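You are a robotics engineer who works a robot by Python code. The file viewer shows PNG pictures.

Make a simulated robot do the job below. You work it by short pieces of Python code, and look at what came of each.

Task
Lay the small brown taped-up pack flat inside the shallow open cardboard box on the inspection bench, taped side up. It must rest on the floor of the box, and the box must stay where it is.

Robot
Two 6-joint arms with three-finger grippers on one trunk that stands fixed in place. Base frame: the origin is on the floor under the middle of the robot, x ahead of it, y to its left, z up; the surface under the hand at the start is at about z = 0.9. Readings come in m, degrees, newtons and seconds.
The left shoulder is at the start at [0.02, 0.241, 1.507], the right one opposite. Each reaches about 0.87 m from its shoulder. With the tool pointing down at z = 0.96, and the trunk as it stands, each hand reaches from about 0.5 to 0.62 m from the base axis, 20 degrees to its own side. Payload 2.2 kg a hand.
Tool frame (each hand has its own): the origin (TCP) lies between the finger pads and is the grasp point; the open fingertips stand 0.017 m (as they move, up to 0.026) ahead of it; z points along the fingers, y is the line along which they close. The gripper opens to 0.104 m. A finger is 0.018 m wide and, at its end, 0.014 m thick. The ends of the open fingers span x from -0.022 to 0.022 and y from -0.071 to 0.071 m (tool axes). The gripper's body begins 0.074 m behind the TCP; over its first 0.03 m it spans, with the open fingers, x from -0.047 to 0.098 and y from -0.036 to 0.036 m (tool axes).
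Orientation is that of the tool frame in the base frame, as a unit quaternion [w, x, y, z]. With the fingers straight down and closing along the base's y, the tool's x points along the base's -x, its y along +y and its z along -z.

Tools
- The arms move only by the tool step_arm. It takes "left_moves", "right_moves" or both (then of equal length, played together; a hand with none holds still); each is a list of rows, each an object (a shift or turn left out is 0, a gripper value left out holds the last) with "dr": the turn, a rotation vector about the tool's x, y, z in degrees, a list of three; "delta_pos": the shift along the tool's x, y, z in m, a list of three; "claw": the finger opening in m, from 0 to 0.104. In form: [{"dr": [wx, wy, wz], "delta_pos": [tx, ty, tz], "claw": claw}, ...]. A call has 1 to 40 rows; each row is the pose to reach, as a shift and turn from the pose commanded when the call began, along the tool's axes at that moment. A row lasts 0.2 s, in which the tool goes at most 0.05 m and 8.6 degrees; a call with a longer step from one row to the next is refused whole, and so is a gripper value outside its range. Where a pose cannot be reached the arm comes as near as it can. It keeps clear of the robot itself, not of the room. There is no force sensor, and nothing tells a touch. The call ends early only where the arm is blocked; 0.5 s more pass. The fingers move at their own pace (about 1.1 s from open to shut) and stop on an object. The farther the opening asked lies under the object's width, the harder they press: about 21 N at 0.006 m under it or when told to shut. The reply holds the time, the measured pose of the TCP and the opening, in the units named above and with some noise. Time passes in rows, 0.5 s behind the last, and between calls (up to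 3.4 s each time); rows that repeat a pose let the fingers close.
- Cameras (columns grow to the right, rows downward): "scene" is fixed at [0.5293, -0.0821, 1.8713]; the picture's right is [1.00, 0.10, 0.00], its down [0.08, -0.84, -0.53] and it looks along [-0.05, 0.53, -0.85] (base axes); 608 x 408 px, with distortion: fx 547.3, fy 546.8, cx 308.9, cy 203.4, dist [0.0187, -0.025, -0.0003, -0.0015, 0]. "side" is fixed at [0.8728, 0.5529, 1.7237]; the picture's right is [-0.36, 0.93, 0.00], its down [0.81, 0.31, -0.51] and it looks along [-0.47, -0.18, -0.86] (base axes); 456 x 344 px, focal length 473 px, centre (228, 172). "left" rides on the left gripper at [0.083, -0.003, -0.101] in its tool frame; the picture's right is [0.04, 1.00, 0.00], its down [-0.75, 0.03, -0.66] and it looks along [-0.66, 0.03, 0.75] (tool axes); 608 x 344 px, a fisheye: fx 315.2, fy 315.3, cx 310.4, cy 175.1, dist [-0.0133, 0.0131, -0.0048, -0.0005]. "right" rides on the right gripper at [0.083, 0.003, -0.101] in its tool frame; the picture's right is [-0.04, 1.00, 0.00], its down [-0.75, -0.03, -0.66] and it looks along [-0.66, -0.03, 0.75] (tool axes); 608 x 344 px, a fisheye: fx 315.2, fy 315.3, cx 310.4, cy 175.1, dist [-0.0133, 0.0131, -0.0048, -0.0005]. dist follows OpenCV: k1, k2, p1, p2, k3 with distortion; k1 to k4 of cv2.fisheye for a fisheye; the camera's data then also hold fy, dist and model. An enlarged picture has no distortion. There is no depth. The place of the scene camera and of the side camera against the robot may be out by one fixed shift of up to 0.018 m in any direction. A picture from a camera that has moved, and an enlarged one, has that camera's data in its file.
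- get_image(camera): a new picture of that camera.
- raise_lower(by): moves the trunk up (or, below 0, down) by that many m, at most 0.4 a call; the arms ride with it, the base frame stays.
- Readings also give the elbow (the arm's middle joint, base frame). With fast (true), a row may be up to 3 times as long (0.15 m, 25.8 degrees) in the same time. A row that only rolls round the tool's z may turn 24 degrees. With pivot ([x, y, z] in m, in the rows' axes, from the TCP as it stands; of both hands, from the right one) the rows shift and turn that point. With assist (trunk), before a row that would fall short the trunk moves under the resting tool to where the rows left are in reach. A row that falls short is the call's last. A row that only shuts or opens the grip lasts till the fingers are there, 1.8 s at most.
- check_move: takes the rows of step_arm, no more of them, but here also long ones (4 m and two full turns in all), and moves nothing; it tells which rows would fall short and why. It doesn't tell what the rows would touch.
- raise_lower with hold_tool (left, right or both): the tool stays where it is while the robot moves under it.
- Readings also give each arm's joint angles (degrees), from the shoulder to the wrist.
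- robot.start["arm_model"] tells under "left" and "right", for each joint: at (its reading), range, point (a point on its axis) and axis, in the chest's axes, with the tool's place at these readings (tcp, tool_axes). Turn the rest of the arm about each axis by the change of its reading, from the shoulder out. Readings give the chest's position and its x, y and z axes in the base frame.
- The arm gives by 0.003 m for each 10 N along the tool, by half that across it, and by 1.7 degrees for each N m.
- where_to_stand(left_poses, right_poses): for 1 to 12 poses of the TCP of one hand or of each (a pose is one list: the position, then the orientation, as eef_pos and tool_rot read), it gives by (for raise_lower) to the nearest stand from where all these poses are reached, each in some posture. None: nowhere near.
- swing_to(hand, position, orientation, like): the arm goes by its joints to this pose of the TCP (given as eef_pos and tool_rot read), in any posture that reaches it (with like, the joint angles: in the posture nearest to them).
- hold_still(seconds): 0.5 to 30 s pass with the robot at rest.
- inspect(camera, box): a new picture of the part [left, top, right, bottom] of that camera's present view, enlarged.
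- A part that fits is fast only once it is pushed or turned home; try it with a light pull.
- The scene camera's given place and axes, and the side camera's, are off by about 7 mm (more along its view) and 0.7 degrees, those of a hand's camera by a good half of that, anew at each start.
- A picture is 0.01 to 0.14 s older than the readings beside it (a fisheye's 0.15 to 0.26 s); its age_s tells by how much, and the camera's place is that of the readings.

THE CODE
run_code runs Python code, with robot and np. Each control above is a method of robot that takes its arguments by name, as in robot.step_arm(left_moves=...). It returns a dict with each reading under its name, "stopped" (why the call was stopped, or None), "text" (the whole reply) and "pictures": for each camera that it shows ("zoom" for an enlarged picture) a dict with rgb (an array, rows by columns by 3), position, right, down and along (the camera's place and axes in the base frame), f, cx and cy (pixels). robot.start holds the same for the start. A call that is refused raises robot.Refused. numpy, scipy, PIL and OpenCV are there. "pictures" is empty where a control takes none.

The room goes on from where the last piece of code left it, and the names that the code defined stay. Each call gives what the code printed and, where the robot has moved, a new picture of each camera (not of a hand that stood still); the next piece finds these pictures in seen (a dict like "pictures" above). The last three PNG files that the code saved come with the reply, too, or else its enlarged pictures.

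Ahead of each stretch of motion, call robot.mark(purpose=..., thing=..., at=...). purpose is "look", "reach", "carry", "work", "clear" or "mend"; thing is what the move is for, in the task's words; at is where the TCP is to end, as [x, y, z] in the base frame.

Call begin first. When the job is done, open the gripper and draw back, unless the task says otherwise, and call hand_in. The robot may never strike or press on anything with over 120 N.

Request:
begin()

```text
The code runs in /workdir/runs/start0.
time: 0.0
left_eef_pos: [0.3243, 0.4166, 1.1256]
left_tool_rot: [0.0, 0.0, 1.0, 0.0]
left_width: 0.1041
left_joint angles: [-7.0, 53.1, 0.0, 118.7, 53.8, -100.3, 23.0]
left_elbow: [0.0234, 0.5156, 1.2999]
right_eef_pos: [0.5166, -0.2411, 1.1163]
right_tool_rot: [0.001, 0.0, 1.0, 0.0]
right_width: 0.1038
right_joint angles: [29.4, 0.0, 0.0, 85.6, 0.0, -115.0, 0.0]
right_elbow: [0.2184, -0.2412, 1.2235]
trunk travel left (down, up): [-0.699, 0.043]
chest position: [0.001, -0.0005, 1.5081]
chest axes: [[1.0, 0.0, -0.0008], [0.0, 1.0, -0.0001], [0.0008, 0.0001, 1.0]]
at 0 s; pictures: scene, right, left, side
```

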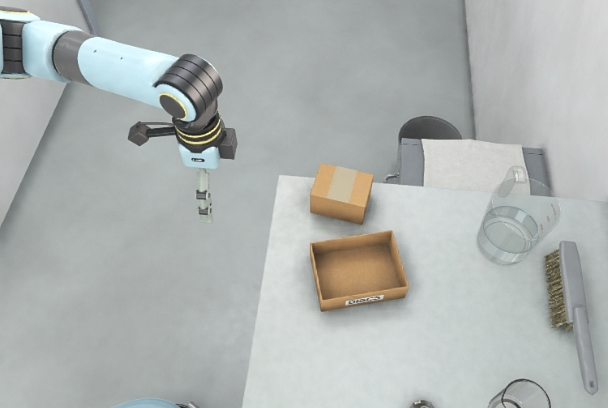

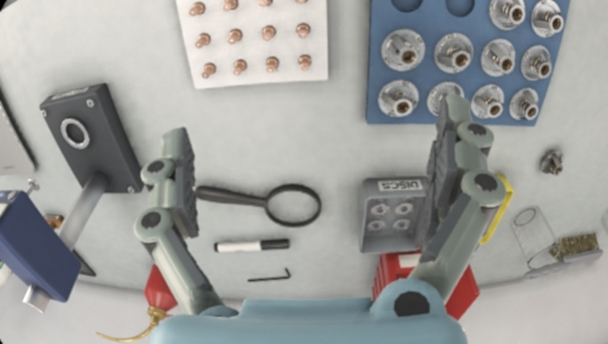

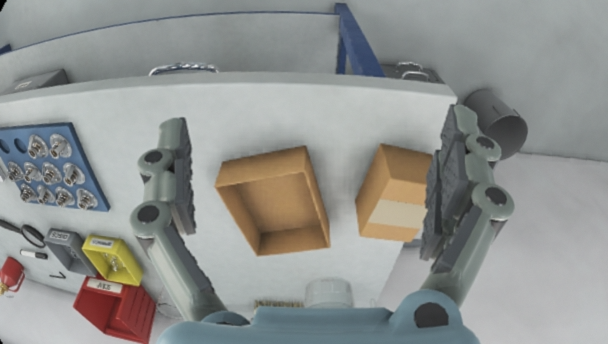

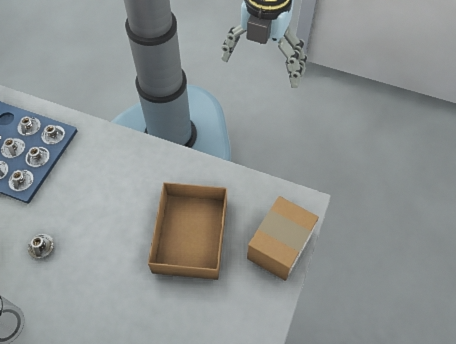

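```python
import cv2
from PIL import Image
print(robot.start.keys())
for k,v in robot.start['pictures'].items():
    print(k,{a:b for a,b in v.items() if a!='rgb'})
print(robot.start['arm_model'])
z1=robot.inspect(camera='scene',box=[285,150,425,320])
z2=robot.inspect(camera='side',box=[135,165,335,300])
for z in (z1,z2):
    print(z['text'])
    print({a:b for a,b in z['pictures']['zoom'].items() if a!='rgb'}, z['pictures']['zoom']['rgb'].shape)
```

```text
dict_keys(['stopped', 'text', 'time', 'left_eef_pos', 'left_tool_rot', 'left_width', 'left_joint angles', 'left_elbow', 'right_eef_pos', 'right_tool_rot', 'right_width', 'right_joint angles', 'right_elbow', 'trunk travel left (down, up)', 'chest position', 'chest axes', 'pictures', 'arm_model'])
scene {'position': array([ 0.5293, -0.0821,  1.8713]), 'right': array([0.9953, 0.097 , 0.    ]), 'down': array([ 0.0821, -0.8427, -0.532 ]), 'along': array([-0.0516,  0.5295, -0.8467]), 'f': 547.3, 'cx': 308.9, 'cy': 203.4, 'fy': 546.8, 'dist': array([ 0.0187, -0.025 , -0.0003, -0.0015,  0.    ]), 'model': 'radial', 'age_s': 0.106}
right {'position': array([ 0.4334, -0.2381,  1.2181]), 'right': array([ 3.870e-02,  9.993e-01, -5.000e-04]), 'down': array([ 0.7545, -0.0289,  0.6555]), 'along': array([ 0.6551, -0.0257, -0.7551]), 'f': 315.2, 'cx': 310.4, 'cy': 175.1, 'fy': 315.3, 'dist': array([-0.0133,  0.0131, -0.0048, -0.0005]), 'model': 'fisheye', 'age_s': 0.193}
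left {'position': array([0.2417, 0.4134, 1.2278]), 'right': array([-0.0408,  0.9992, -0.0014]), 'down': array([0.7551, 0.0318, 0.6548]), 'along': array([ 0.6543,  0.0256, -0.7558]), 'f': 315.2, 'cx': 310.4, 'cy': 175.1, 'fy': 315.3, 'dist': array([-0.0133,  0.0131, -0.0048, -0.0005]), 'model': 'fisheye', 'age_s': 0.241}
side {'position': array([0.8728, 0.5529, 1.7237]), 'right': array([-0.3556,  0.9347,  0.    ]), 'down': array([ 0.8056,  0.3065, -0.5071]), 'along': array([-0.474 , -0.1803, -0.8619]), 'f': 472.6, 'cx': 228.0, 'cy': 172.0, 'age_s': 0.104}
{'left': {'at': [-6.96, 53.11, 0.0, 118.69, 53.79, -100.33, 22.97], 'range': [[-66.0, 170.0], [-23.0, 147.0], [0.0, 0.0], [2.0, 144.0], [-164.0, 164.0], [-115.0, 115.0], [-172.0, 172.0]], 'point': [[0.0195, 0.17, 0.0003], [0.0195, 0.241, 0.0003], [0.0121, 0.3233, -0.0611], [0.0248, 0.5155, -0.2079], [0.1292, 0.4979, -0.2073], [0.3243, 0.4152, -0.1685], [0.3243, 0.4152, -0.2235]], 'axis': [[0.0, -1.0, -0.0001], [0.9927, 0.0, -0.1208], [0.0, 0.0, 0.0], [-0.0966, -0.6002, -0.794], [-0.9056, 0.3839, -0.18], [-0.3902, -0.9207, -0.0005], [-0.0008, -0.0001, 1.0]], 'slides': [False, False, False, False, False, False, False], 'tcp': [0.3245, 0.4152, -0.3807], 'tool_axes': [[-1.0, 0.0001, -0.0008], [0.0001, 1.0, 0.0001], [0.0008, 0.0001, -1.0]]}, 'right': {'at': [29.37, 0.0, 0.0, 85.62, 0.0, -114.96, 0.0], 'range': [[-66.0, 170.0], [-23.0, 147.0], [0.0, 0.0], [2.0, 144.0], [-164.0, 164.0], [-115.0, 115.0], [-172.0, 172.0]], 'point': [[0.0195, -0.1704, 0.0002], [0.0195, -0.2414, 0.0002], [0.0701, -0.2414, -0.0895], [0.2145, -0.2414, -0.2839], [0.3192, -0.2414, -0.2686], [0.5144, -0.2414, -0.1775], [0.5145, -0.2414, -0.2325]], 'axis': [[0.0, -1.0, -0.0001], [-0.8713, 0.0001, -0.4908], [0.0, 0.0, 0.0], [0.0, -1.0, -0.0001], [0.9062,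 -0.0001, 0.4228], [0.0, -1.0, -0.0001], [0.0009, 0.0001, -1.0]], 'slides': [False, False, False, False, False, False, False], 'tcp': [0.5146, -0.2414, -0.3897], 'tool_axes': [[-1.0, 0.0, -0.0009], [0.0, 1.0, 0.0001], [0.0009, 0.0001, -1.0]]}}
2.41 times; it has an f, cx and cy of its own
{'position': array([ 0.5293, -0.0821,  1.8713]), 'right': array([0.9953, 0.097 , 0.    ]), 'down': array([ 0.0821, -0.8427, -0.532 ]), 'along': array([-0.0516,  0.5295, -0.8467]), 'f': 1318.5, 'cx': 192.8, 'cy': 128.5, 'age_s': 0.106} (410, 608, 3)
2.28 times; it has an f, cx and cy of its own
{'position': array([0.8728, 0.5529, 1.7237]), 'right': array([-0.3556,  0.9347,  0.    ]), 'down': array([ 0.8056,  0.3065, -0.5071]), 'along': array([-0.474 , -0.1803, -0.8619]), 'f': 1077.5, 'cx': 212.0, 'cy': 34.1, 'age_s': 0.104} (344, 456, 3)
at 0 s; pictures: 002_zoom.png, 003_zoom.png
```

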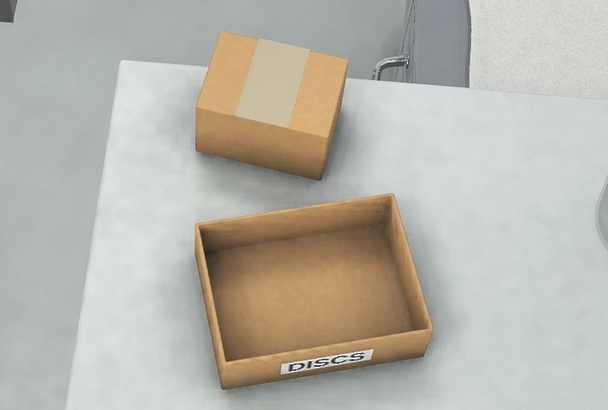

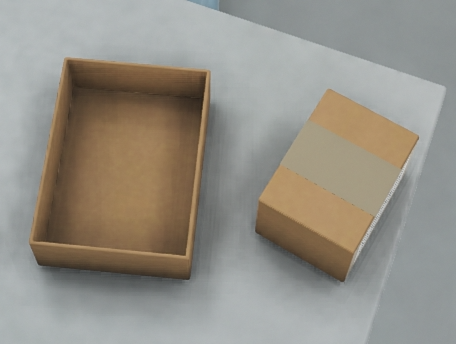

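```python
Z={}
Z['sp']=robot.inspect(camera='scene',box=[295,155,395,230])['pictures']['zoom']
Z['dp']=robot.inspect(camera='side',box=[230,190,335,285])['pictures']['zoom']
Z['lp']=robot.inspect(camera='left',box=[330,130,470,255])['pictures']['zoom']
for k in Z: print(k,{a:b for a,b in Z[k].items() if a!='rgb'}, Z[k]['rgb'].shape)
```

```text
sp {'position': array([ 0.5293, -0.0821,  1.8713]), 'right': array([0.9953, 0.097 , 0.    ]), 'down': array([ 0.0821, -0.8427, -0.532 ]), 'along': array([-0.0516,  0.5295, -0.8467]), 'f': 2985.0, 'cx': 107.0, 'cy': 264.3, 'age_s': 0.106} (410, 608, 3)
dp {'position': array([0.8728, 0.5529, 1.7237]), 'right': array([-0.3556,  0.9347,  0.    ]), 'down': array([ 0.8056,  0.3065, -0.5071]), 'along': array([-0.474 , -0.1803, -0.8619]), 'f': 1711.2, 'cx': 30.7, 'cy': -65.2, 'age_s': 0.104} (344, 456, 3)
lp {'position': array([0.2417, 0.4134, 1.2278]), 'right': array([-0.0408,  0.9992, -0.0014]), 'down': array([0.7551, 0.0318, 0.6548]), 'along': array([ 0.6543,  0.0256, -0.7558]), 'f': 1195.9, 'cx': -74.5, 'cy': 227.9, 'age_s': 0.241} (608, 608, 3)
at 0 s; pictures: 004_zoom.png, 005_zoom.png, 006_zoom.png
```

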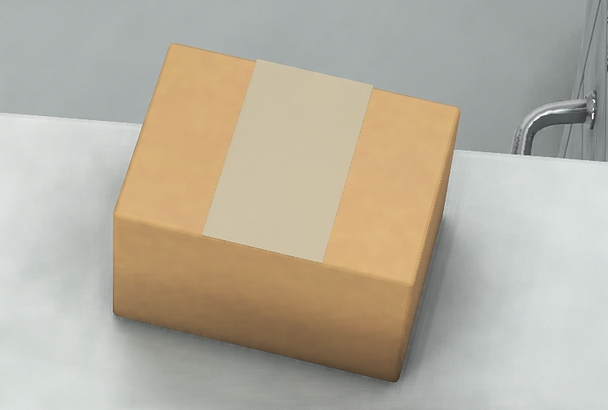

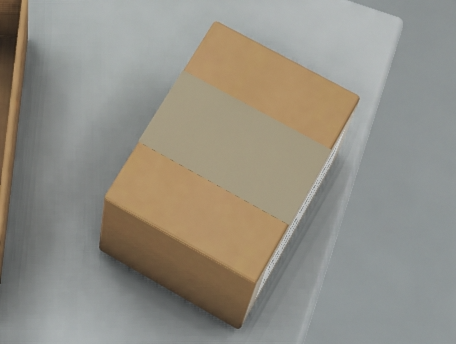

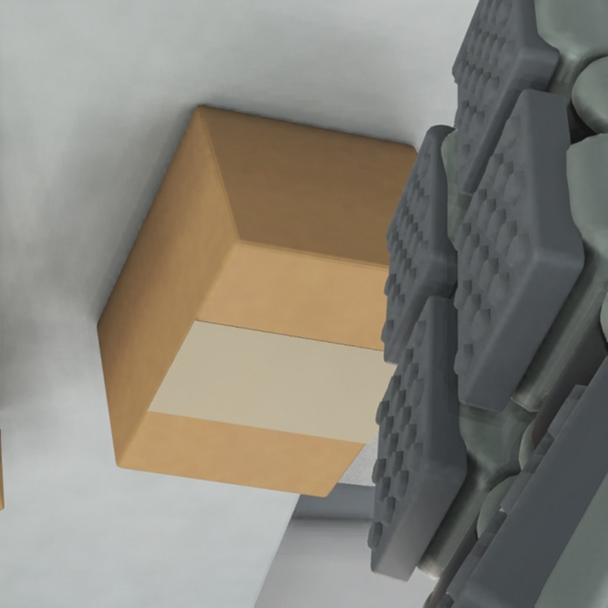

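```python
Z['sb']=robot.inspect(camera='scene',box=[295,222,425,318])['pictures']['zoom']
Z['db']=robot.inspect(camera='side',box=[130,175,250,285])['pictures']['zoom']
Z['lb']=robot.inspect(camera='left',box=[200,135,345,265])['pictures']['zoom']
for k in ('sb','db','lb'): print(k,{a:b for a,b in Z[k].items() if a!='rgb'}, Z[k]['rgb'].shape)
```

```text
sb {'position': array([ 0.5293, -0.0821,  1.8713]), 'right': array([0.9953, 0.097 , 0.    ]), 'down': array([ 0.0821, -0.8427, -0.532 ]), 'along': array([-0.0516,  0.5295, -0.8467]), 'f': 2333.8, 'cx': 86.0, 'cy': -79.5, 'age_s': 0.106} (410, 608, 3)
db {'position': array([0.8728, 0.5529, 1.7237]), 'right': array([-0.3556,  0.9347,  0.    ]), 'down': array([ 0.8056,  0.3065, -0.5071]), 'along': array([-0.474 , -0.1803, -0.8619]), 'f': 1477.8, 'cx': 346.8, 'cy': -9.4, 'age_s': 0.104} (344, 456, 3)
lb {'position': array([0.2417, 0.4134, 1.2278]), 'right': array([-0.0408,  0.9992, -0.0014]), 'down': array([0.7551, 0.0318, 0.6548]), 'along': array([ 0.6543,  0.0256, -0.7558]), 'f': 1239.4, 'cx': 467.2, 'cy': 196.4, 'age_s': 0.241} (608, 608, 3)
at 0 s; pictures: 007_zoom.png, 008_zoom.png, 009_zoom.png
```

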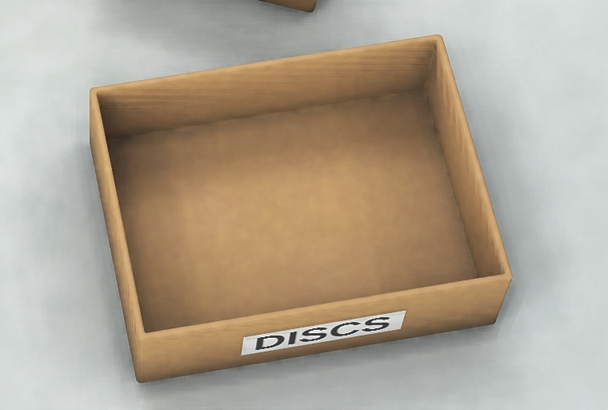

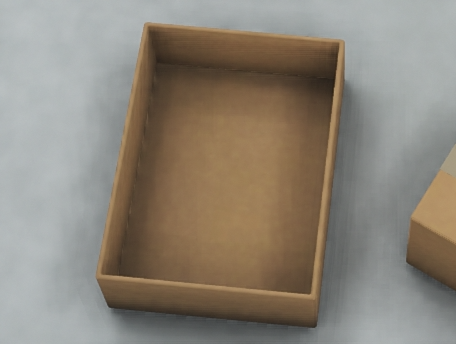

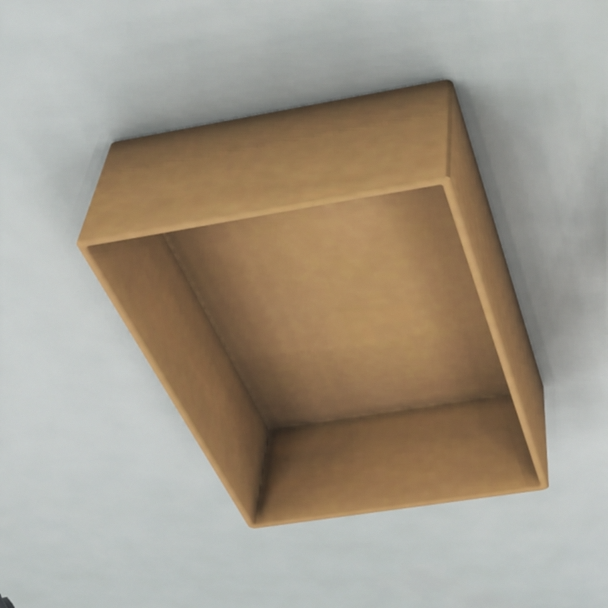

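```python
from scipy.optimize import least_squares
from scipy.spatial.transform import Rotation as Rot
obs=[]
def add(key,cam,obj,pts):
    for c,p in pts.items(): obs.append((key,cam,obj,c,np.array(p,float)))
add('sp','scene','p',{(-1,1,1):(172,42),(1,1,1):(461,107),(1,-1,1):(414,285),(-1,-1,1):(113,214),(-1,-1,0):(113,315),(1,-1,0):(398,383)})
add('dp','side','p',{(-1,-1,1):(216,20),(-1,1,1):(360,96),(1,1,1):(255,281),(1,-1,1):(105,198),(1,-1,0):(99,249),(1,1,0):(240,329)})
add('lp','left','p',{(-1,-1,1):(239,241),(1,-1,1):(117,467),(1,1,1):(328,498),(-1,-1,0):(198,104),(1,-1,0):(97,326),(-1,1,0):(416,146)})
add('sb','scene','b',{(-1,1,1):(90,88),(1,1,1):(442,34),(1,-1,1):(512,277),(-1,-1,1):(138,338),(-1,-1,0):(137,383),(1,-1,0):(495,323)})
add('db','side','b',{(-1,-1,1):(145,22),(-1,1,1):(345,40),(1,1,1):(319,298),(1,-1,1):(96,277),(1,-1,0):(108,308),(1,1,0):(316,327)})
add('lb','left','b',{(-1,-1,1):(78,243),(-1,1,1):(450,178),(1,1,1):(549,488),(1,-1,1):(251,528),(-1,-1,0):(113,142),(-1,1,0):(451,79)})
def corner(o,c,z0):
    x,y,th,L,W,H=o
    a,b=c[0]*L/2,c[1]*W/2
    return np.array([x+a*np.cos(th)-b*np.sin(th),y+a*np.sin(th)+b*np.cos(th),z0+c[2]*H])
def proj(cam,P,d=np.zeros(6)):
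    R=np.array([cam['right'],cam['down'],cam['along']])
    q=R@(P-cam['position'])
    q=Rot.from_rotvec(d[3:]).apply(q-d[:3])
    return np.array([cam['cx']+cam['f']*q[0]/q[2],cam['cy']+cam['f']*q[1]/q[2]])
ci={'scene':0,'side':1,'left':2}
def res(v,pr=False):
    z0=v[0];O={'p':v[1:7],'b':v[7:13]};D=v[13:31].reshape(3,6);sh=v[31:34]
    r=[]
    for key,cam,obj,c,p in obs:
        P=corner(O[obj],c,z0)
        if cam!='left': P=P-sh
        e=proj(Z[key],P,D[ci[cam]])-p
        if pr: print(key,c,e.round(1))
        r+=list(e/2.0)
    for i in range(3):
        s=1 if i<2 else .55
        r+=list(D[i,:3]/(0.005*s))+list(D[i,3:]/np.radians(0.5*s))
    r+=list(sh/0.009)
    return np.array(r)
v0=np.r_[0.9,.54,.55,-.15,.11,.08,.06,.58,.38,.3,.17,.13,.05,np.zeros(21)]
s=least_squares(res,v0,x_scale='jac')
res(s.x,True)
cov=np.linalg.inv(s.jac.T@s.jac);sd=np.sqrt(np.diag(cov))
np.set_printoptions(precision=4,suppress=True,linewidth=150)
print(s.x[:13],sd[:13],s.x[13:31].reshape(3,6),s.x[31:],np.degrees(s.x[[3,9]]),sep='\n')
```

```text
sp (-1, 1, 1) [-0.1 -0.3]
sp (1, 1, 1) [0.4 0.2]
sp (1, -1, 1) [-0.7 -0.2]
sp (-1, -1, 1) [ 0.5 -0. ]
sp (-1, -1, 0) [ 0.9 -0.5]
sp (1, -1, 0) [-0.1  0. ]
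dp (-1, -1, 1) [-0.4 -0.4]
dp (-1, 1, 1) [ 0.7 -0.6]
dp (1, 1, 1) [1.4 1.5]
dp (1, -1, 1) [ 0.2 -0.7]
dp (1, -1, 0) [ 0.2 -0.1]
dp (1, 1, 0) [-0.5  0.3]
lp (-1, -1, 1) [-0.9 -0.2]
lp (1, -1, 1) [0.4 0.3]
lp (1, 1, 1) [-1.  -0.1]
lp (-1, -1, 0) [ 0.5 -0.3]
lp (1, -1, 0) [-0.  -0.2]
lp (-1, 1, 0) [-0.7 -0.5]
sb (-1, 1, 1) [-0.3  0.3]
sb (1, 1, 1) [-1.4 -0. ]
sb (1, -1, 1) [-0.4  0.4]
sb (-1, -1, 1) [1.  0.8]
sb (-1, -1, 0) [ 0.3 -0.5]
sb (1, -1, 0) [-0.3  0. ]
db (-1, -1, 1) [-0.   0.3]
db (-1, 1, 1) [-0.9 -0.5]
db (1, 1, 1) [-3.3  0.4]
db (1, -1, 1) [0.8 0.7]
db (1, -1, 0) [ 0.9 -0.8]
db (1, 1, 0) [ 0.8 -0. ]
lb (-1, -1, 1) [-0.1 -0.8]
lb (-1, 1, 1) [ 0.3 -1. ]
lb (1, 1, 1) [0.2 1.5]
lb (1, -1, 1) [0.  1.4]
lb (-1, -1, 0) [-0.3  0.6]
lb (-1, 1, 0) [ 1.5 -0. ]
[ 0.8954  0.5343  0.5425 -0.1805  0.1105  0.08    0.0696  0.5749  0.3794  0.2686  0.1608  0.1203  0.0499]
[0.0047 0.0037 0.0034 0.005  0.0011 0.0009 0.0009 0.0039 0.0031 0.0044 0.0015 0.0012 0.0008]
[[-0.001   0.0013  0.0031 -0.0023  0.0036 -0.0021]
 [ 0.0012  0.0012 -0.0032  0.0001 -0.0055  0.0032]
 [-0.0008 -0.     -0.0005  0.0053  0.0024  0.0012]]
[ 0.0031  0.0083 -0.0038]
[-10.3405  15.389 ]
at 0 s; pictures: none, as the robot has not moved
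```

```python
def Rdown(yaw):
    return Rot.from_euler('z',yaw,degrees=True)*Rot.from_quat([0,1,0,0])
def q_of(R):
    x,y,z,w=R.as_quat(); return [float(w),float(x),float(y),float(z)]
def R_of(q): return Rot.from_quat([q[1],q[2],q[3],q[0]])
poses=[[.534,.5425,1.04]+q_of(Rdown(-10.3)),[.534,.5425,.965]+q_of(Rdown(-10.3)),[.575,.379,1.05]+q_of(Rdown(15.4)),[.575,.379,.968]+q_of(Rdown(15.4)),[.575,.379,1.08]+q_of(Rdown(15.4))]
r=robot.where_to_stand(left_poses=poses); print(r['text'])
def rows_for(p0,R0,path):
    out=[]
    for p,R,c in path:
        d={'delta_pos':[float(a) for a in R0.inv().apply(np.array(p)-p0)],'dr':[float(a) for a in (R0.inv()*R).as_rotvec(degrees=True)]}
        if c is not None: d['claw']=float(c)
        out.append(d)
    return out
p0=np.array(robot.start['left_eef_pos']);R0=R_of(robot.start['left_tool_rot'])
r=robot.check_move(left_moves=rows_for(p0,R0,[(p[:3],R_of(p[3:]),None) for p in poses])); print(r['text'])
robot.inspect(camera='left',box=[110,90,260,290]);
robot.inspect(camera='side',box=[205,0,325,95]);
robot.inspect(camera='scene',box=[120,100,260,235]);
```

```text
by: None
left hand would fall short: row 2 (row 2: the arm is stretched; short by 0.035 m and 0.0 degrees; another posture of the arm reaches the last pose; with assist the robot looks for a place from which the rows are in reach)
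at 0 s; pictures: scene, side, 012_zoom.png, 013_zoom.png, 014_zoom.png
```

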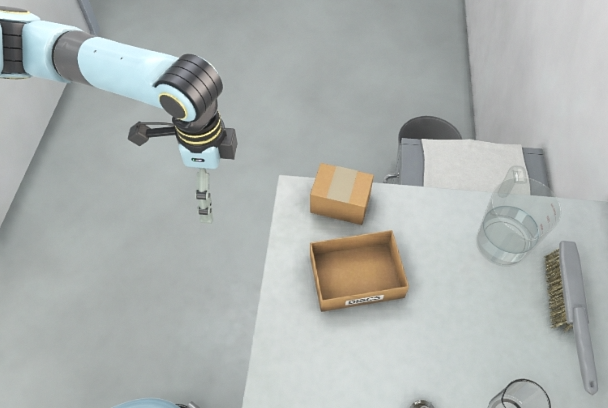

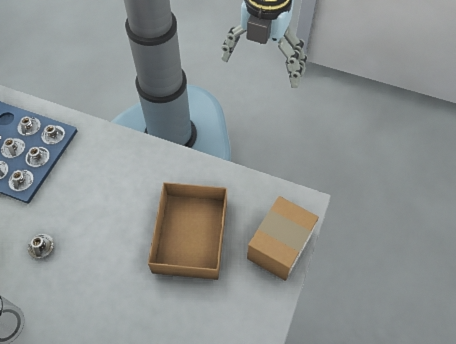

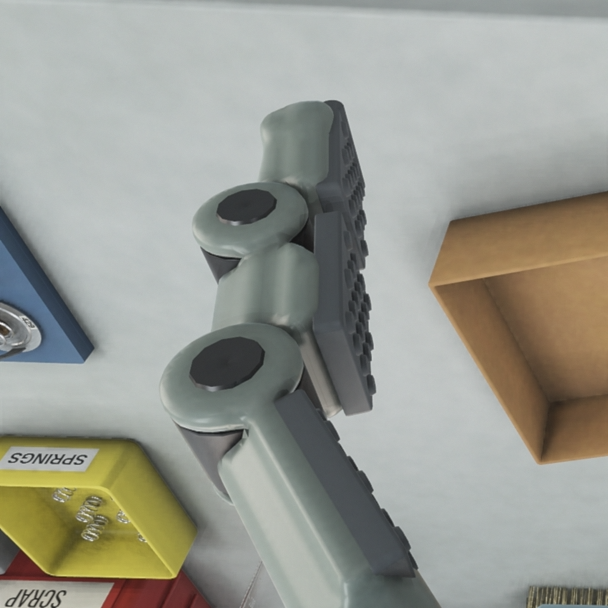

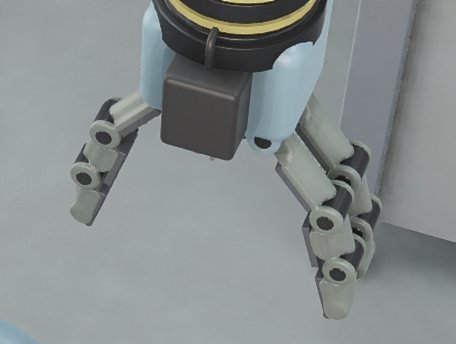

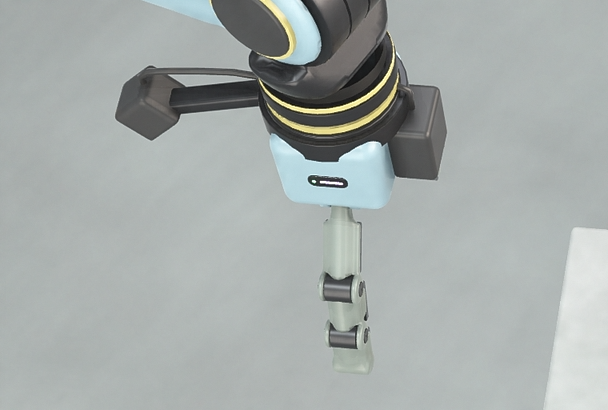

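```python
for p in poses:
    r=robot.where_to_stand(left_poses=[p]); print(np.round(p,3), r['text'])
    r=robot.check_move(left_moves=rows_for(p0,R0,[(p[:3],R_of(p[3:]),None)])); print('   ',r['text'])
AM=robot.start['arm_model']['left']
def fk(q,chest=np.array([0.001,-0.0005,1.5081])):
    R=Rot.identity();t=np.zeros(3)
    for i in range(7):
        a=np.array(AM['axis'][i]);p=np.array(AM['point'][i])
        if np.linalg.norm(a)<.5: continue
        Ri=Rot.from_rotvec(a/np.linalg.norm(a)*np.radians(q[i]-AM['at'][i]))
        t=R.apply(p-Ri.apply(p))+t;R=R*Ri
    return R.apply(AM['tcp'])+t+chest, R*Rot.from_matrix(np.array(AM['tool_axes']).T)
idx=[0,1,3,4,5,6]
lo=np.array(AM['range'])[idx,0];hi=np.array(AM['range'])[idx,1]
def ik(p,R,q0,dz=0):
    def f(x):
        q=np.zeros(7);q[idx]=x
        a,b=fk(q,np.array([0.001,-0.0005,1.5081+dz]))
        return np.r_[(a-p)*100,(b*R.inv()).as_rotvec()*20]
    s=least_squares(f,np.clip(np.array(q0)[idx],lo+.01,hi-.01),bounds=(lo,hi))
    q=np.zeros(7);q[idx]=s.x
    return q,np.linalg.norm(s.fun)
for dz in (0,-.05,-.08,-.1,-.15,-.2):
    print(dz)
    for p in poses:
        q,e=ik(np.array(p[:3]),R_of(p[3:]),AM['at'],dz);print('  ',q.round(0),round(e,2))
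```

```text
[0.534 0.542 1.04  0.    0.09  0.996 0.   ] by: -0.3
    every row is in reach
[0.534 0.542 0.965 0.    0.09  0.996 0.   ] by: -0.4
    left hand would fall short: row 1 (row 1: the arm is stretched; short by 0.017 m and 1.0 degrees; the last pose is in reach with the trunk moved by -0.05 m; with assist the robot looks for a place from which the rows are in reach)
[ 0.575  0.379  1.05   0.    -0.134  0.991  0.   ] by: -0.1
    every row is in reach
[ 0.575  0.379  0.968  0.    -0.134  0.991  0.   ] by: -0.2
    every row is in reach
[ 0.575  0.379  1.08   0.    -0.134  0.991  0.   ] by: -0.1
    every row is in reach
0
   [ 45.  29.   0.  34.  20. -83. -34.] 0.0
   [ 51.  26.   0.  11.  18. -63. -39.] 1.38
   [ 41.  14.   0.  51.  11. -93.   7.] 0.0
   [ 48.  12.   0.  23.   9. -72.   3.] 0.0
   [ 41.  15.   0.  56.  11. -98.   7.] 0.0
-0.05
   [ 42.  31.   0.  47.  23. -93. -31.] 0.0
   [ 49.  28.   0.  23.  19. -76. -37.] 0.0
   [  41.   15.    0.   59.   12. -101.    8.] 0.0
   [ 42.  13.   0.  44.  10. -86.   6.] 0.0
   [  42.   16.    0.   63.   12. -106.    8.] 0.0
-0.08
   [ 43.  32.   0.  51.  23. -98. -30.] 0.0
   [ 44.  29.   0.  36.  21. -85. -34.] 0.0
   [  42.   16.    0.   63.   12. -106.    8.] 0.0
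   [ 41.  14.   0.  50.  11. -92.   6.] 0.0
   [  44.   16.    0.   66.   12. -110.    8.] 0.0
-0.1
   [  43.   33.    0.   54.   24. -101.  -29.] 0.0
   [ 43.  30.   0.  41.  22. -89. -32.] 0.0
   [  43.   16.    0.   65.   12. -109.    8.] 0.0
   [ 41.  15.   0.  54.  11. -96.   7.] 0.0
   [  45.   16.    0.   67.   12. -113.    9.] 0.0
-0.15
   [  45.   34.    0.   59.   25. -108.  -28.] 0.0
   [ 42.  32.   0.  51.  23. -97. -30.] 0.0
   [  46.   17.    0.   69.   13. -115.    9.] 0.21
   [  42.   15.    0.   61.   12. -104.    8.] 0.0
   [  48.   17.    0.   69.   14. -115.    9.] 1.78
-0.2
   [  49.   35.    0.   62.   25. -114.  -28.] 0.0
   [  44.   34.    0.   57.   24. -105.  -29.] 0.0
   [  49.   18.    0.   69.   15. -115.    9.] 2.79
   [  44.   16.    0.   66.   12. -111.    9.] 0.0
   [  51.   18.    0.   70.   16. -115.    9.] 4.23
at 0 s; pictures: scene, side
```

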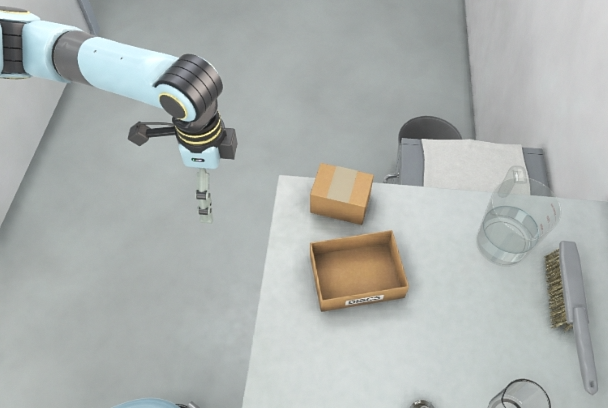

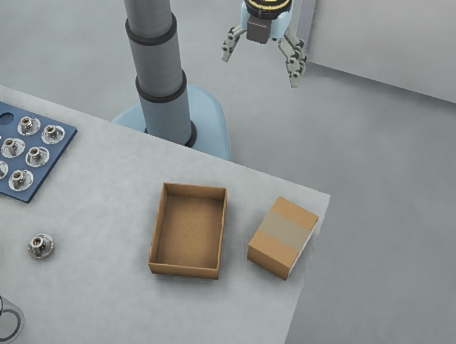

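```python
from scipy.spatial.transform import Slerp
def line(pa,Ra,pb,Rb,n,c=None,ease=True):
    sl=Slerp([0,1],Rot.concatenate([Ra,Rb]));out=[]
    for i in range(1,n+1):
        t=i/n
        if ease: t=0.5*t+0.5*(3*t*t-2*t**3)
        out.append((np.array(pa)*(1-t)+np.array(pb)*t,sl(min(t,1)),c))
    return out
pre=np.array([.534,.5425,1.015]);Rg=Rdown(-10.3)
robot.mark(purpose='reach',thing='small brown taped-up pack',at=pre.tolist())
r=robot.raise_lower(by=-0.07);print(r['text'])
p0=np.array(r['left_eef_pos']);R0=R_of(r['left_tool_rot'])
path=line(p0,R0,pre,Rg,8,0.104)
rows=rows_for(p0,R0,path)
c=robot.check_move(left_moves=rows);print(c['text'])
if 'every row is in reach' in c['text']:
    r=robot.step_arm(left_moves=rows);print(r['text'])
```

```text
time: 1.4
left_eef_pos: [0.3245, 0.4156, 1.0562]
left_tool_rot: [0.0, 0.0, 1.0, 0.0]
left_width: 0.1041
left_joint angles: [-6.9, 53.4, 0.0, 118.8, 54.0, -100.2, 23.1]
left_elbow: [0.0236, 0.5175, 1.2295]
right_eef_pos: [0.5148, -0.2424, 1.0475]
right_tool_rot: [0.001, 0.0, 1.0, 0.0]
right_width: 0.1038
right_joint angles: [29.5, 0.0, 0.0, 85.8, 0.0, -115.2, 0.0]
right_elbow: [0.2185, -0.2399, 1.1516]
trunk travel left (down, up): [-0.629, 0.113]
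chest position: [0.0008, 0.0001, 1.4367]
chest axes: [[1.0, 0.0, -0.0028], [0.0, 1.0, -0.0001], [0.0028, 0.0001, 1.0]]
every row is in reach
time: 3.5
left_eef_pos: [0.5363, 0.5414, 1.016]
left_tool_rot: [-0.001, 0.09, 0.996, -0.001]
left_width: 0.1041
left_joint angles: [43.1, 30.8, 0.0, 45.4, 22.1, -92.6, -31.4]
left_elbow: [0.243, 0.4159, 1.2393]
right_eef_pos: [0.5157, -0.2415, 1.0469]
right_tool_rot: [0.001, 0.0, 1.0, 0.0]
right_width: 0.1038
right_joint angles: [29.5, 0.0, 0.0, 85.8, 0.0, -115.1, 0.0]
right_elbow: [0.2157, -0.243, 1.1516]
left joints allow a turn about the tool's z of: [140.0, -200.0]
trunk travel left (down, up): [-0.629, 0.113]
chest position: [0.0025, 0.0003, 1.4359]
chest axes: [[1.0, 0.0001, -0.0033], [-0.0001, 1.0, 0.0], [0.0033, 0.0, 1.0]]
at 3 s; pictures: scene, right, left, side
```

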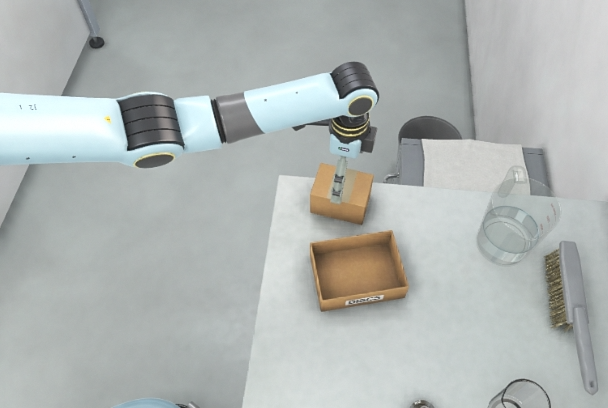

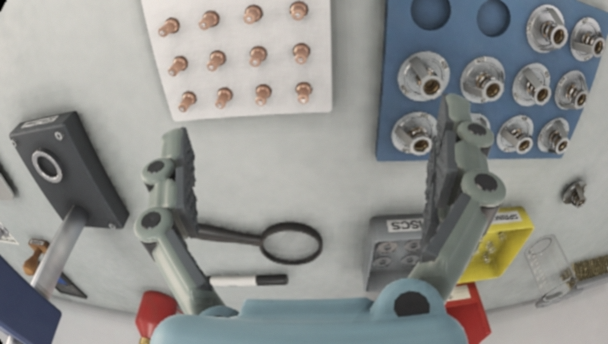

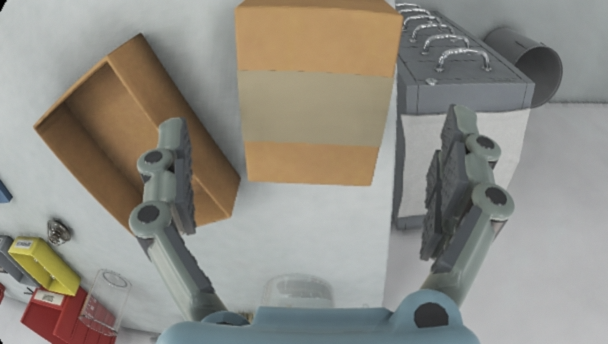

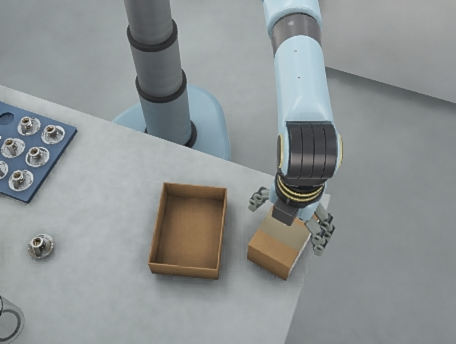

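```python
last=r
Z['lp2']=robot.inspect(camera='left',box=[215,0,425,200])['pictures']['zoom']
Z['lb2']=robot.inspect(camera='left',box=[25,20,255,245])['pictures']['zoom']
Z['sg']=robot.inspect(camera='scene',box=[295,140,395,230])['pictures']['zoom']
for k in ('lp2','lb2','sg'): print(k,{a:b for a,b in Z[k].items() if a!='rgb'}, Z[k]['rgb'].shape)
v=s.x
for key,o in (('lp2',v[1:7]),('lb2',v[7:13])):
    for c in [(a,b,h) for h in (1,0) for a in (-1,1) for b in (-1,1)]:
        print(key,c,proj(Z[key],corner(o,c,v[0]),v[25:31]).round(0))
```

```text
lp2 {'position': array([0.4544, 0.5532, 1.1165]), 'right': array([ 0.1387,  0.9903, -0.002 ]), 'down': array([ 0.7486, -0.1036,  0.6549]), 'along': array([ 0.6484, -0.0923, -0.7557]), 'f': 776.3, 'cx': 273.5, 'cy': 526.8, 'age_s': 0.239} (608, 608, 3)
lb2 {'position': array([0.4544, 0.5532, 1.1165]), 'right': array([ 0.1387,  0.9903, -0.002 ]), 'down': array([ 0.7486, -0.1036,  0.6549]), 'along': array([ 0.6484, -0.0923, -0.7557]), 'f': 465.6, 'cx': 691.0, 'cy': 416.2, 'age_s': 0.239} (608, 608, 3)
sg {'position': array([ 0.5293, -0.0821,  1.8713]), 'right': array([0.9953, 0.097 , 0.    ]), 'down': array([ 0.0821, -0.8427, -0.532 ]), 'along': array([-0.0516,  0.5295, -0.8467]), 'f': 2488.9, 'cx': 139.7, 'cy': 288.5, 'age_s': 0.104} (410, 608, 3)
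lp2 (-1, -1, 1) [61. 38.]
lp2 (-1, 1, 1) [534.  60.]
lp2 (1, -1, 1) [120. 531.]
lp2 (1, 1, 1) [424. 541.]
lp2 (-1, -1, 0) [123. -17.]
lp2 (-1, 1, 0) [461.  -0.]
lp2 (1, -1, 0) [152. 390.]
lp2 (1, 1, 0) [394. 399.]
lb2 (-1, -1, 1) [106. 312.]
lb2 (-1, 1, 1) [311. 187.]
lb2 (1, -1, 1) [406. 526.]
lb2 (1, 1, 1) [570. 475.]
lb2 (-1, -1, 0) [203. 262.]
lb2 (-1, 1, 0) [384. 153.]
lb2 (1, -1, 0) [439. 466.]
lb2 (1, 1, 0) [586. 416.]
at 3 s; pictures: 031_zoom.png, 032_zoom.png, 033_zoom.png
```

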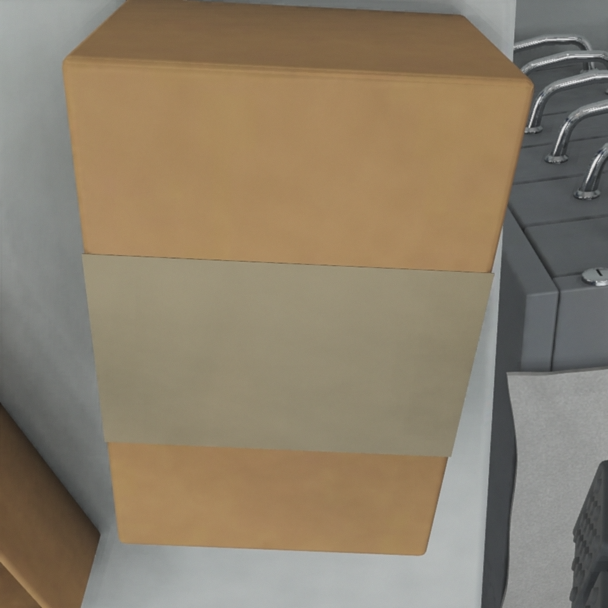

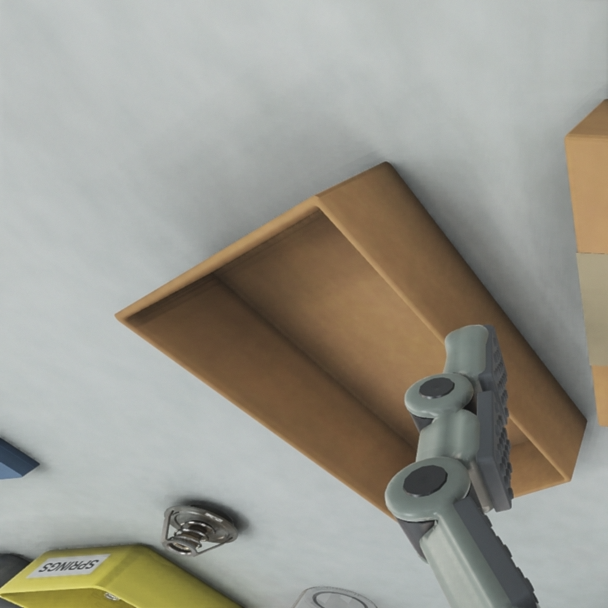

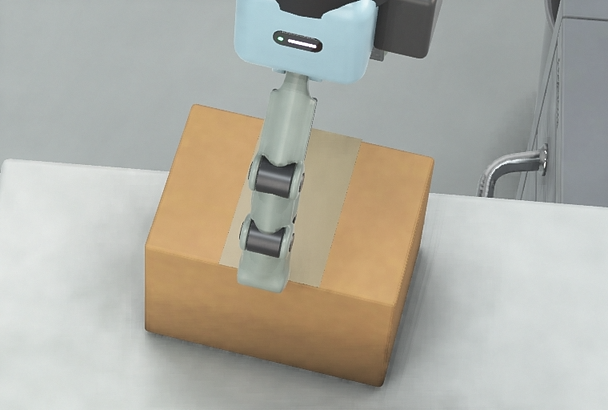

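```python
add('lp2','left','p',{(-1,-1,1):(63,60),(-1,1,1):(534,81),(1,-1,1):(119,543),(1,1,1):(425,556),(-1,1,0):(463,15)})
add('lb2','left','b',{(-1,-1,1):(114,316),(-1,1,1):(317,195),(1,1,1):(571,481),(-1,1,0):(387,160),(1,1,0):(588,420)})
s=least_squares(res,s.x,x_scale='jac')
res(s.x,True)
cov=np.linalg.inv(s.jac.T@s.jac);sd=np.sqrt(np.diag(cov))
print(s.x[:13],sd[:13],s.x[13:31].reshape(3,6),s.x[31:],np.degrees(s.x[[3,9]]),sep='\n')
Z['dg']=robot.inspect(camera='side',box=[240,175,345,265])['pictures']['zoom']
Z['lf1']=robot.inspect(camera='left',box=[130,105,220,245])['pictures']['zoom']
Z['lf2']=robot.inspect(camera='left',box=[410,95,520,270])['pictures']['zoom']
v=s.x
pt=np.array(last['left_eef_pos']);Rt=R_of(last['left_tool_rot'])
for loc in [(.009,-.052,.017),(-.009,-.052,.017),(.009,-.066,.017),(-.009,-.066,.017),(.022,.052,.017),(-.022,.052,.017),(.022,.066,.017),(-.022,.066,.017)]:
    P=pt+Rt.apply(loc)
    print(loc,'sg',proj(Z['sg'],P-v[31:],v[13:19]).round(0),'dg',proj(Z['dg'],P-v[31:],v[19:25]).round(0),'lf',proj(Z['lf1' if loc[1]<0 else 'lf2'],P,v[25:31]).round(0))
```

```text
sp (-1, 1, 1) [-0.3 -0.8]
sp (1, 1, 1) [ 0.9 -0.1]
sp (1, -1, 1) [-0.6  0.2]
sp (-1, -1, 1) [-0.1  0.2]
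sp (-1, -1, 0) [ 0.7 -0.3]
sp (1, -1, 0) [0.3 0.5]
dp (-1, -1, 1) [-0.4 -1.1]
dp (-1, 1, 1) [ 1.1 -0.8]
dp (1, 1, 1) [1.1 1.8]
dp (1, -1, 1) [-0.4 -0.9]
dp (1, -1, 0) [-0.4 -0.4]
dp (1, 1, 0) [-0.9  0.5]
lp (-1, -1, 1) [-0.9  1.9]
lp (1, -1, 1) [-0.6  1.9]
lp (1, 1, 1) [-1.2  1.6]
lp (-1, -1, 0) [ 0.6 -0.2]
lp (1, -1, 0) [-0.8 -0.1]
lp (-1, 1, 0) [ 0.7 -0.1]
sb (-1, 1, 1) [-0.4  0.5]
sb (1, 1, 1) [-1.   0.1]
sb (1, -1, 1) [-0.4  0.4]
sb (-1, -1, 1) [0.5 0.7]
sb (-1, -1, 0) [-0. -1.]
sb (1, -1, 0) [-0.  -0.4]
db (-1, -1, 1) [ 0.7 -0. ]
db (-1, 1, 1) [-0.4 -0.5]
db (1, 1, 1) [-3.3  1.1]
db (1, -1, 1) [1.  1.1]
db (1, -1, 0) [ 1.  -0.9]
db (1, 1, 0) [0.8 0.3]
lb (-1, -1, 1) [-0.3 -1.3]
lb (-1, 1, 1) [ 0.5 -0.7]
lb (1, 1, 1) [0.1 1.1]
lb (1, -1, 1) [0.2 0.2]
lb (-1, -1, 0) [-0.7  0.1]
lb (-1, 1, 0) [1.8 0.1]
lp2 (-1, -1, 1) [ 0.1 -0.5]
lp2 (-1, 1, 1) [0.1 1.3]
lp2 (1, -1, 1) [ 2.2 -1.2]
lp2 (1, 1, 1) [-0.8 -3.9]
lp2 (-1, 1, 0) [-0.8 -1.2]
lb2 (-1, -1, 1) [-1.4  1.9]
lb2 (-1, 1, 1) [-0.7  1.7]
lb2 (1, 1, 1) [ 1.3 -2.1]
lb2 (-1, 1, 0) [0.  0.7]
lb2 (1, 1, 0) [-0.4 -0.6]
[ 0.8944  0.538   0.5394 -0.1856  0.1116  0.0809  0.0704  0.5782  0.3751  0.2631  0.1624  0.1212  0.0499]
[0.0029 0.0024 0.0025 0.0032 0.0005 0.0004 0.0006 0.0022 0.0023 0.0032 0.0006 0.0005 0.0006]
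[[-0.002   0.0016  0.0007 -0.0008  0.0026 -0.0066]
 [ 0.0008  0.0026 -0.004   0.0021 -0.0072  0.    ]
 [-0.0031 -0.0007 -0.0004  0.0105  0.0061 -0.0015]]
[0.0062 0.0035 0.0023]
[-10.6369  15.0733]
(0.009, -0.052, 0.017) sg [241. 246.] dg [118. 108.] lf [454. 100.]
(-0.009, -0.052, 0.017) sg [283. 255.] dg [ 98. 139.] lf [482. 224.]
(0.009, -0.066, 0.017) sg [233. 273.] dg [90. 93.] lf [330.  96.]
(-0.009, -0.066, 0.017) sg [275. 282.] dg [ 71. 124.] lf [369. 221.]
(0.022, 0.052, 0.017) sg [271.  49.] dg [340. 195.] lf [181.  69.]
(-0.022, 0.052, 0.017) sg [369.  70.] dg [296. 276.] lf [101. 292.]
(0.022, 0.066, 0.017) sg [279.  25.] dg [369. 210.] lf [276.  72.]
(-0.022, 0.066, 0.017) sg [376.  46.] dg [325. 292.] lf [178. 294.]
at 3 s; pictures: 034_zoom.png, 035_zoom.png, 036_zoom.png
```

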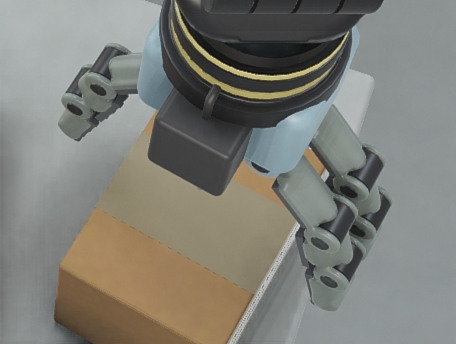

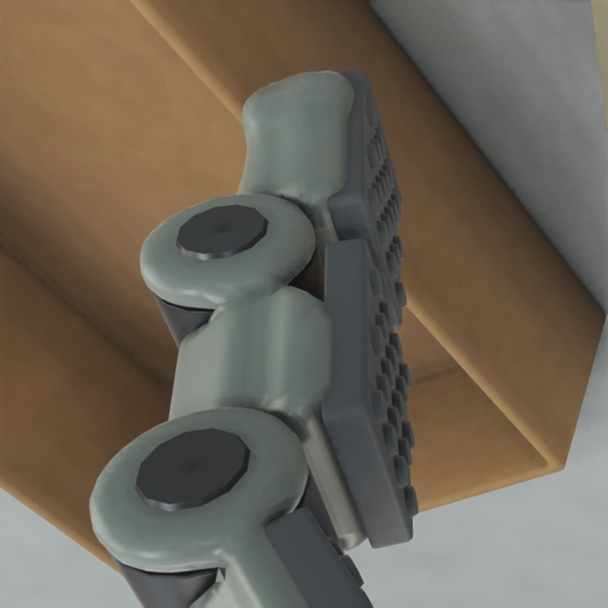

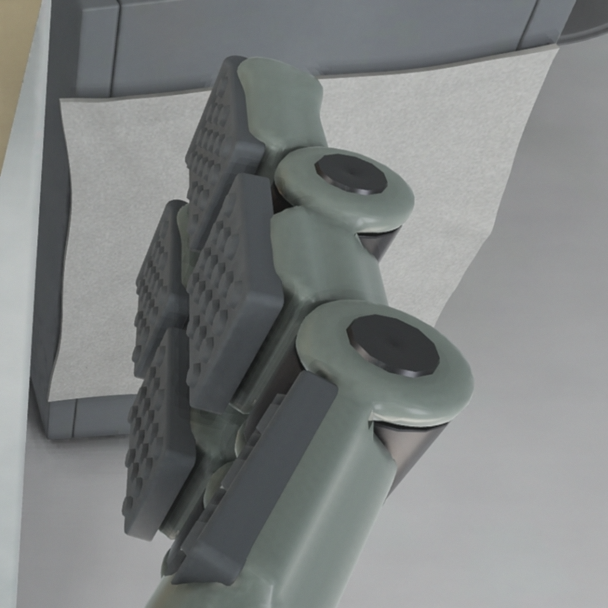

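```python
def ray(cam,px,d=np.zeros(6)):
    R=np.array([cam['right'],cam['down'],cam['along']])
    q=np.array([(px[0]-cam['cx'])/cam['f'],(px[1]-cam['cy'])/cam['f'],1])
    q=Rot.from_rotvec(d[3:]).inv().apply(q)
    return cam['position']+R.T@d[:3], R.T@q
def toolpt(key,px,x,d):
    o,u=ray(Z[key],px,d);o=Rt.inv().apply(o-pt);u=Rt.inv().apply(u)
    return o+u*(x-o[0])/u[0]
for d in (np.zeros(6),v[25:31]):
    print('--')
    for px,x in [((365,72),.009),((362,195),.009),((366,240),.009),((368,408),.009),((403,205),-.009),((402,322),-.009),((413,540),-.009)]:
        print(px,toolpt('lf1',px,x,d))
    for px,x in [((226,58),.022),((233,143),.022),((240,175),.022),((250,292),.022),((167,203),-.004),((163,292),-.004),((168,330),-.004),((168,455),-.004),((123,533),-.022)]:
        print(px,toolpt('lf2',px,x,d))
```

```text
--
(365, 72) [ 0.009  -0.0601  0.0237]
(362, 195) [ 0.009  -0.0527 -0.0007]
(366, 240) [ 0.009  -0.05   -0.0081]
(368, 408) [ 0.009  -0.0426 -0.0307]
(403, 205) [-0.009  -0.059   0.0218]
(402, 322) [-0.009  -0.0526 -0.0002]
(413, 540) [-0.009  -0.0427 -0.0305]
(226, 58) [0.022  0.0649 0.023 ]
(233, 143) [ 0.022   0.0568 -0.0011]
(240, 175) [ 0.022   0.0549 -0.0086]
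(250, 292) [ 0.022   0.0475 -0.0306]
(167, 203) [-0.004   0.0637  0.0214]
(163, 292) [-0.004   0.0558 -0.0014]
(168, 330) [-0.004   0.0539 -0.0095]
(168, 455) [-0.004   0.0467 -0.0318]
(123, 533) [-0.022   0.0465 -0.0311]
--
(365, 72) [ 0.009  -0.0638  0.0224]
(362, 195) [ 0.009  -0.0564 -0.0016]
(366, 240) [ 0.009  -0.0537 -0.0089]
(368, 408) [ 0.009  -0.0464 -0.0312]
(403, 205) [-0.009  -0.0628  0.0204]
(402, 322) [-0.009  -0.0565 -0.0013]
(413, 540) [-0.009  -0.0466 -0.0313]
(226, 58) [0.022  0.06   0.0208]
(233, 143) [ 0.022   0.0524 -0.0025]
(240, 175) [ 0.022   0.0506 -0.0097]
(250, 292) [ 0.022   0.0436 -0.0312]
(167, 203) [-0.004   0.059   0.0196]
(163, 292) [-0.004   0.0514 -0.0026]
(168, 330) [-0.004   0.0497 -0.0106]
(168, 455) [-0.004   0.0428 -0.0326]
(123, 533) [-0.022   0.0425 -0.0321]
at 3 s; pictures: none, as the robot has not moved
```

```python
g=np.array([.536,.541,.968]);Rg=Rdown(-10.5)
robot.mark(purpose='reach',thing='small brown taped-up pack',at=g.tolist())
p0=np.array(last['left_eef_pos']);R0=R_of(last['left_tool_rot'])
path=line(p0,R0,g,Rg,4,0.104)+[(g,Rg,0.068)]
r=robot.step_arm(left_moves=rows_for(p0,R0,path));print(r['text']);last=r
Z['sg2']=robot.inspect(camera='scene',box=[295,150,395,235])['pictures']['zoom']
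Z['dg2']=robot.inspect(camera='side',box=[235,185,340,285])['pictures']['zoom']
```

```text
time: 5.3
left_eef_pos: [0.5367, 0.5421, 0.9668]
left_tool_rot: [0.0, 0.09, 0.996, 0.001]
left_width: 0.081
left_joint angles: [45.2, 28.9, 0.0, 33.9, 20.0, -83.1, -34.1]
left_elbow: [0.2555, 0.4076, 1.2458]
right_eef_pos: [0.5154, -0.2419, 1.0471]
right_tool_rot: [0.001, 0.0, 1.0, 0.0]
right_width: 0.1038
right_joint angles: [29.5, 0.0, 0.0, 85.8, 0.0, -115.1, 0.0]
right_elbow: [0.2157, -0.243, 1.1516]
left joints allow a turn about the tool's z of: [130.0, -200.0]
trunk travel left (down, up): [-0.629, 0.113]
chest position: [0.0022, 0.0001, 1.436]
chest axes: [[1.0, -0.0002, -0.0031], [0.0002, 1.0, 0.0001], [0.0031, -0.0001, 1.0]]
at 5 s; pictures: scene, left, side, 038_zoom.png, 039_zoom.png
```

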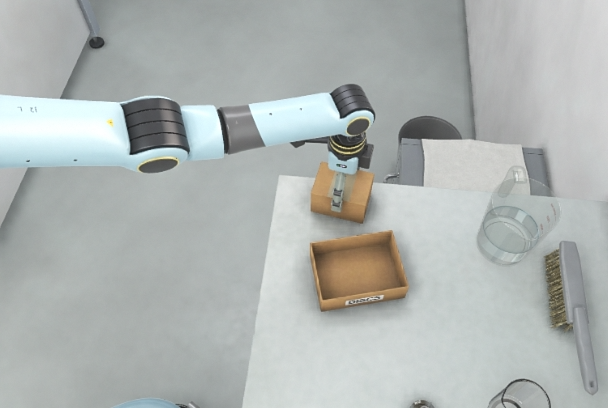

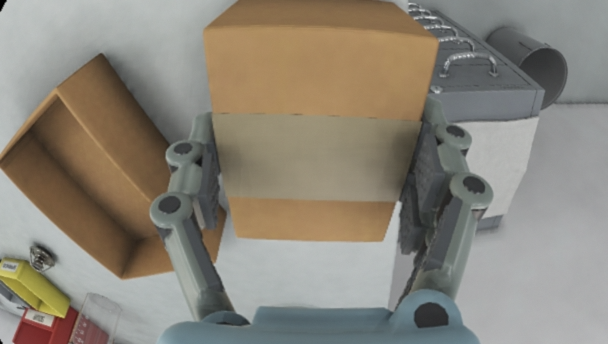

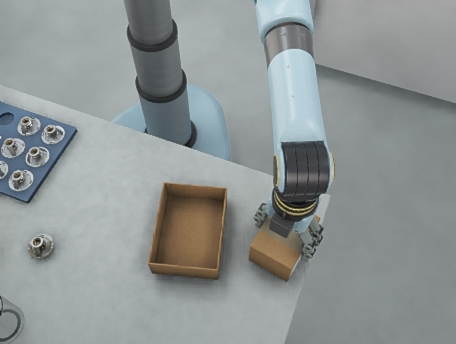

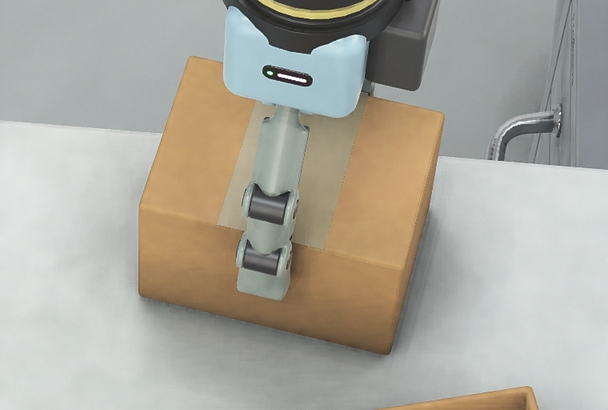

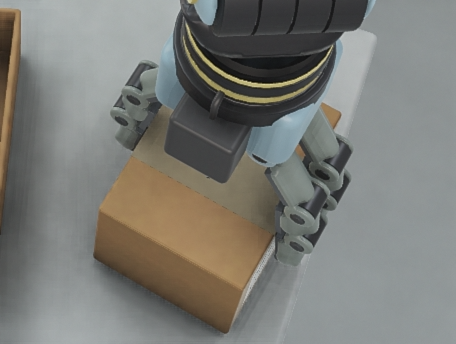

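```python
Z['lp3']=robot.inspect(camera='left',box=[170,0,470,260])['pictures']['zoom']
Z['lb3']=robot.inspect(camera='left',box=[0,40,240,290])['pictures']['zoom']
for key,o in (('lp3',v[1:7]),('lb3',v[7:13]),('sg2',v[1:7]),('dg2',v[1:7])):
    d={'l':v[25:31],'s':v[13:19],'d':v[19:25]}[key[0]];sh=0 if key[0]=='l' else v[31:]
    print(key,[(c,tuple(proj(Z[key],corner(o,c,v[0])-sh,d).round(0))) for c in [(a,b,h) for h in (1,0) for a in (-1,1) for b in (-1,1)]])
```

```text
lp3 [((-1, -1, 1), (np.float64(87.0), np.float64(159.0))), ((-1, 1, 1), (np.float64(516.0), np.float64(178.0))), ((1, -1, 1), (np.float64(157.0), np.float64(520.0))), ((1, 1, 1), (np.float64(401.0), np.float64(526.0))), ((-1, -1, 0), (np.float64(155.0), np.float64(84.0))), ((-1, 1, 0), (np.float64(434.0), np.float64(97.0))), ((1, -1, 0), (np.float64(186.0), np.float64(384.0))), ((1, 1, 0), (np.float64(373.0), np.float64(390.0)))]
lb3 [((-1, -1, 1), (np.float64(75.0), np.float64(314.0))), ((-1, 1, 1), (np.float64(277.0), np.float64(194.0))), ((1, -1, 1), (np.float64(418.0), np.float64(498.0))), ((1, 1, 1), (np.float64(579.0), np.float64(456.0))), ((-1, -1, 0), (np.float64(195.0), np.float64(248.0))), ((-1, 1, 0), (np.float64(374.0), np.float64(143.0))), ((1, -1, 0), (np.float64(454.0), np.float64(431.0))), ((1, 1, 0), (np.float64(597.0), np.float64(387.0)))]
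sg2 [((-1, -1, 1), (np.float64(135.0), np.float64(213.0))), ((-1, 1, 1), (np.float64(187.0), np.float64(60.0))), ((1, -1, 1), (np.float64(401.0), np.float64(276.0))), ((1, 1, 1), (np.float64(443.0), np.float64(118.0))), ((-1, -1, 0), (np.float64(136.0), np.float64(302.0))), ((-1, 1, 0), (np.float64(185.0), np.float64(153.0))), ((1, -1, 0), (np.float64(387.0), np.float64(362.0))), ((1, 1, 0), (np.float64(428.0), np.float64(210.0)))]
dg2 [((-1, -1, 1), (np.float64(199.0), np.float64(35.0))), ((-1, 1, 1), (np.float64(337.0), np.float64(108.0))), ((1, -1, 1), (np.float64(94.0), np.float64(204.0))), ((1, 1, 1), (np.float64(237.0), np.float64(286.0))), ((-1, -1, 0), (np.float64(187.0), np.float64(93.0))), ((-1, 1, 0), (np.float64(315.0), np.float64(162.0))), ((1, -1, 0), (np.float64(88.0), np.float64(253.0))), ((1, 1, 0), (np.float64(221.0), np.float64(330.0)))]
at 5 s; pictures: 041_zoom.png, 042_zoom.png
```

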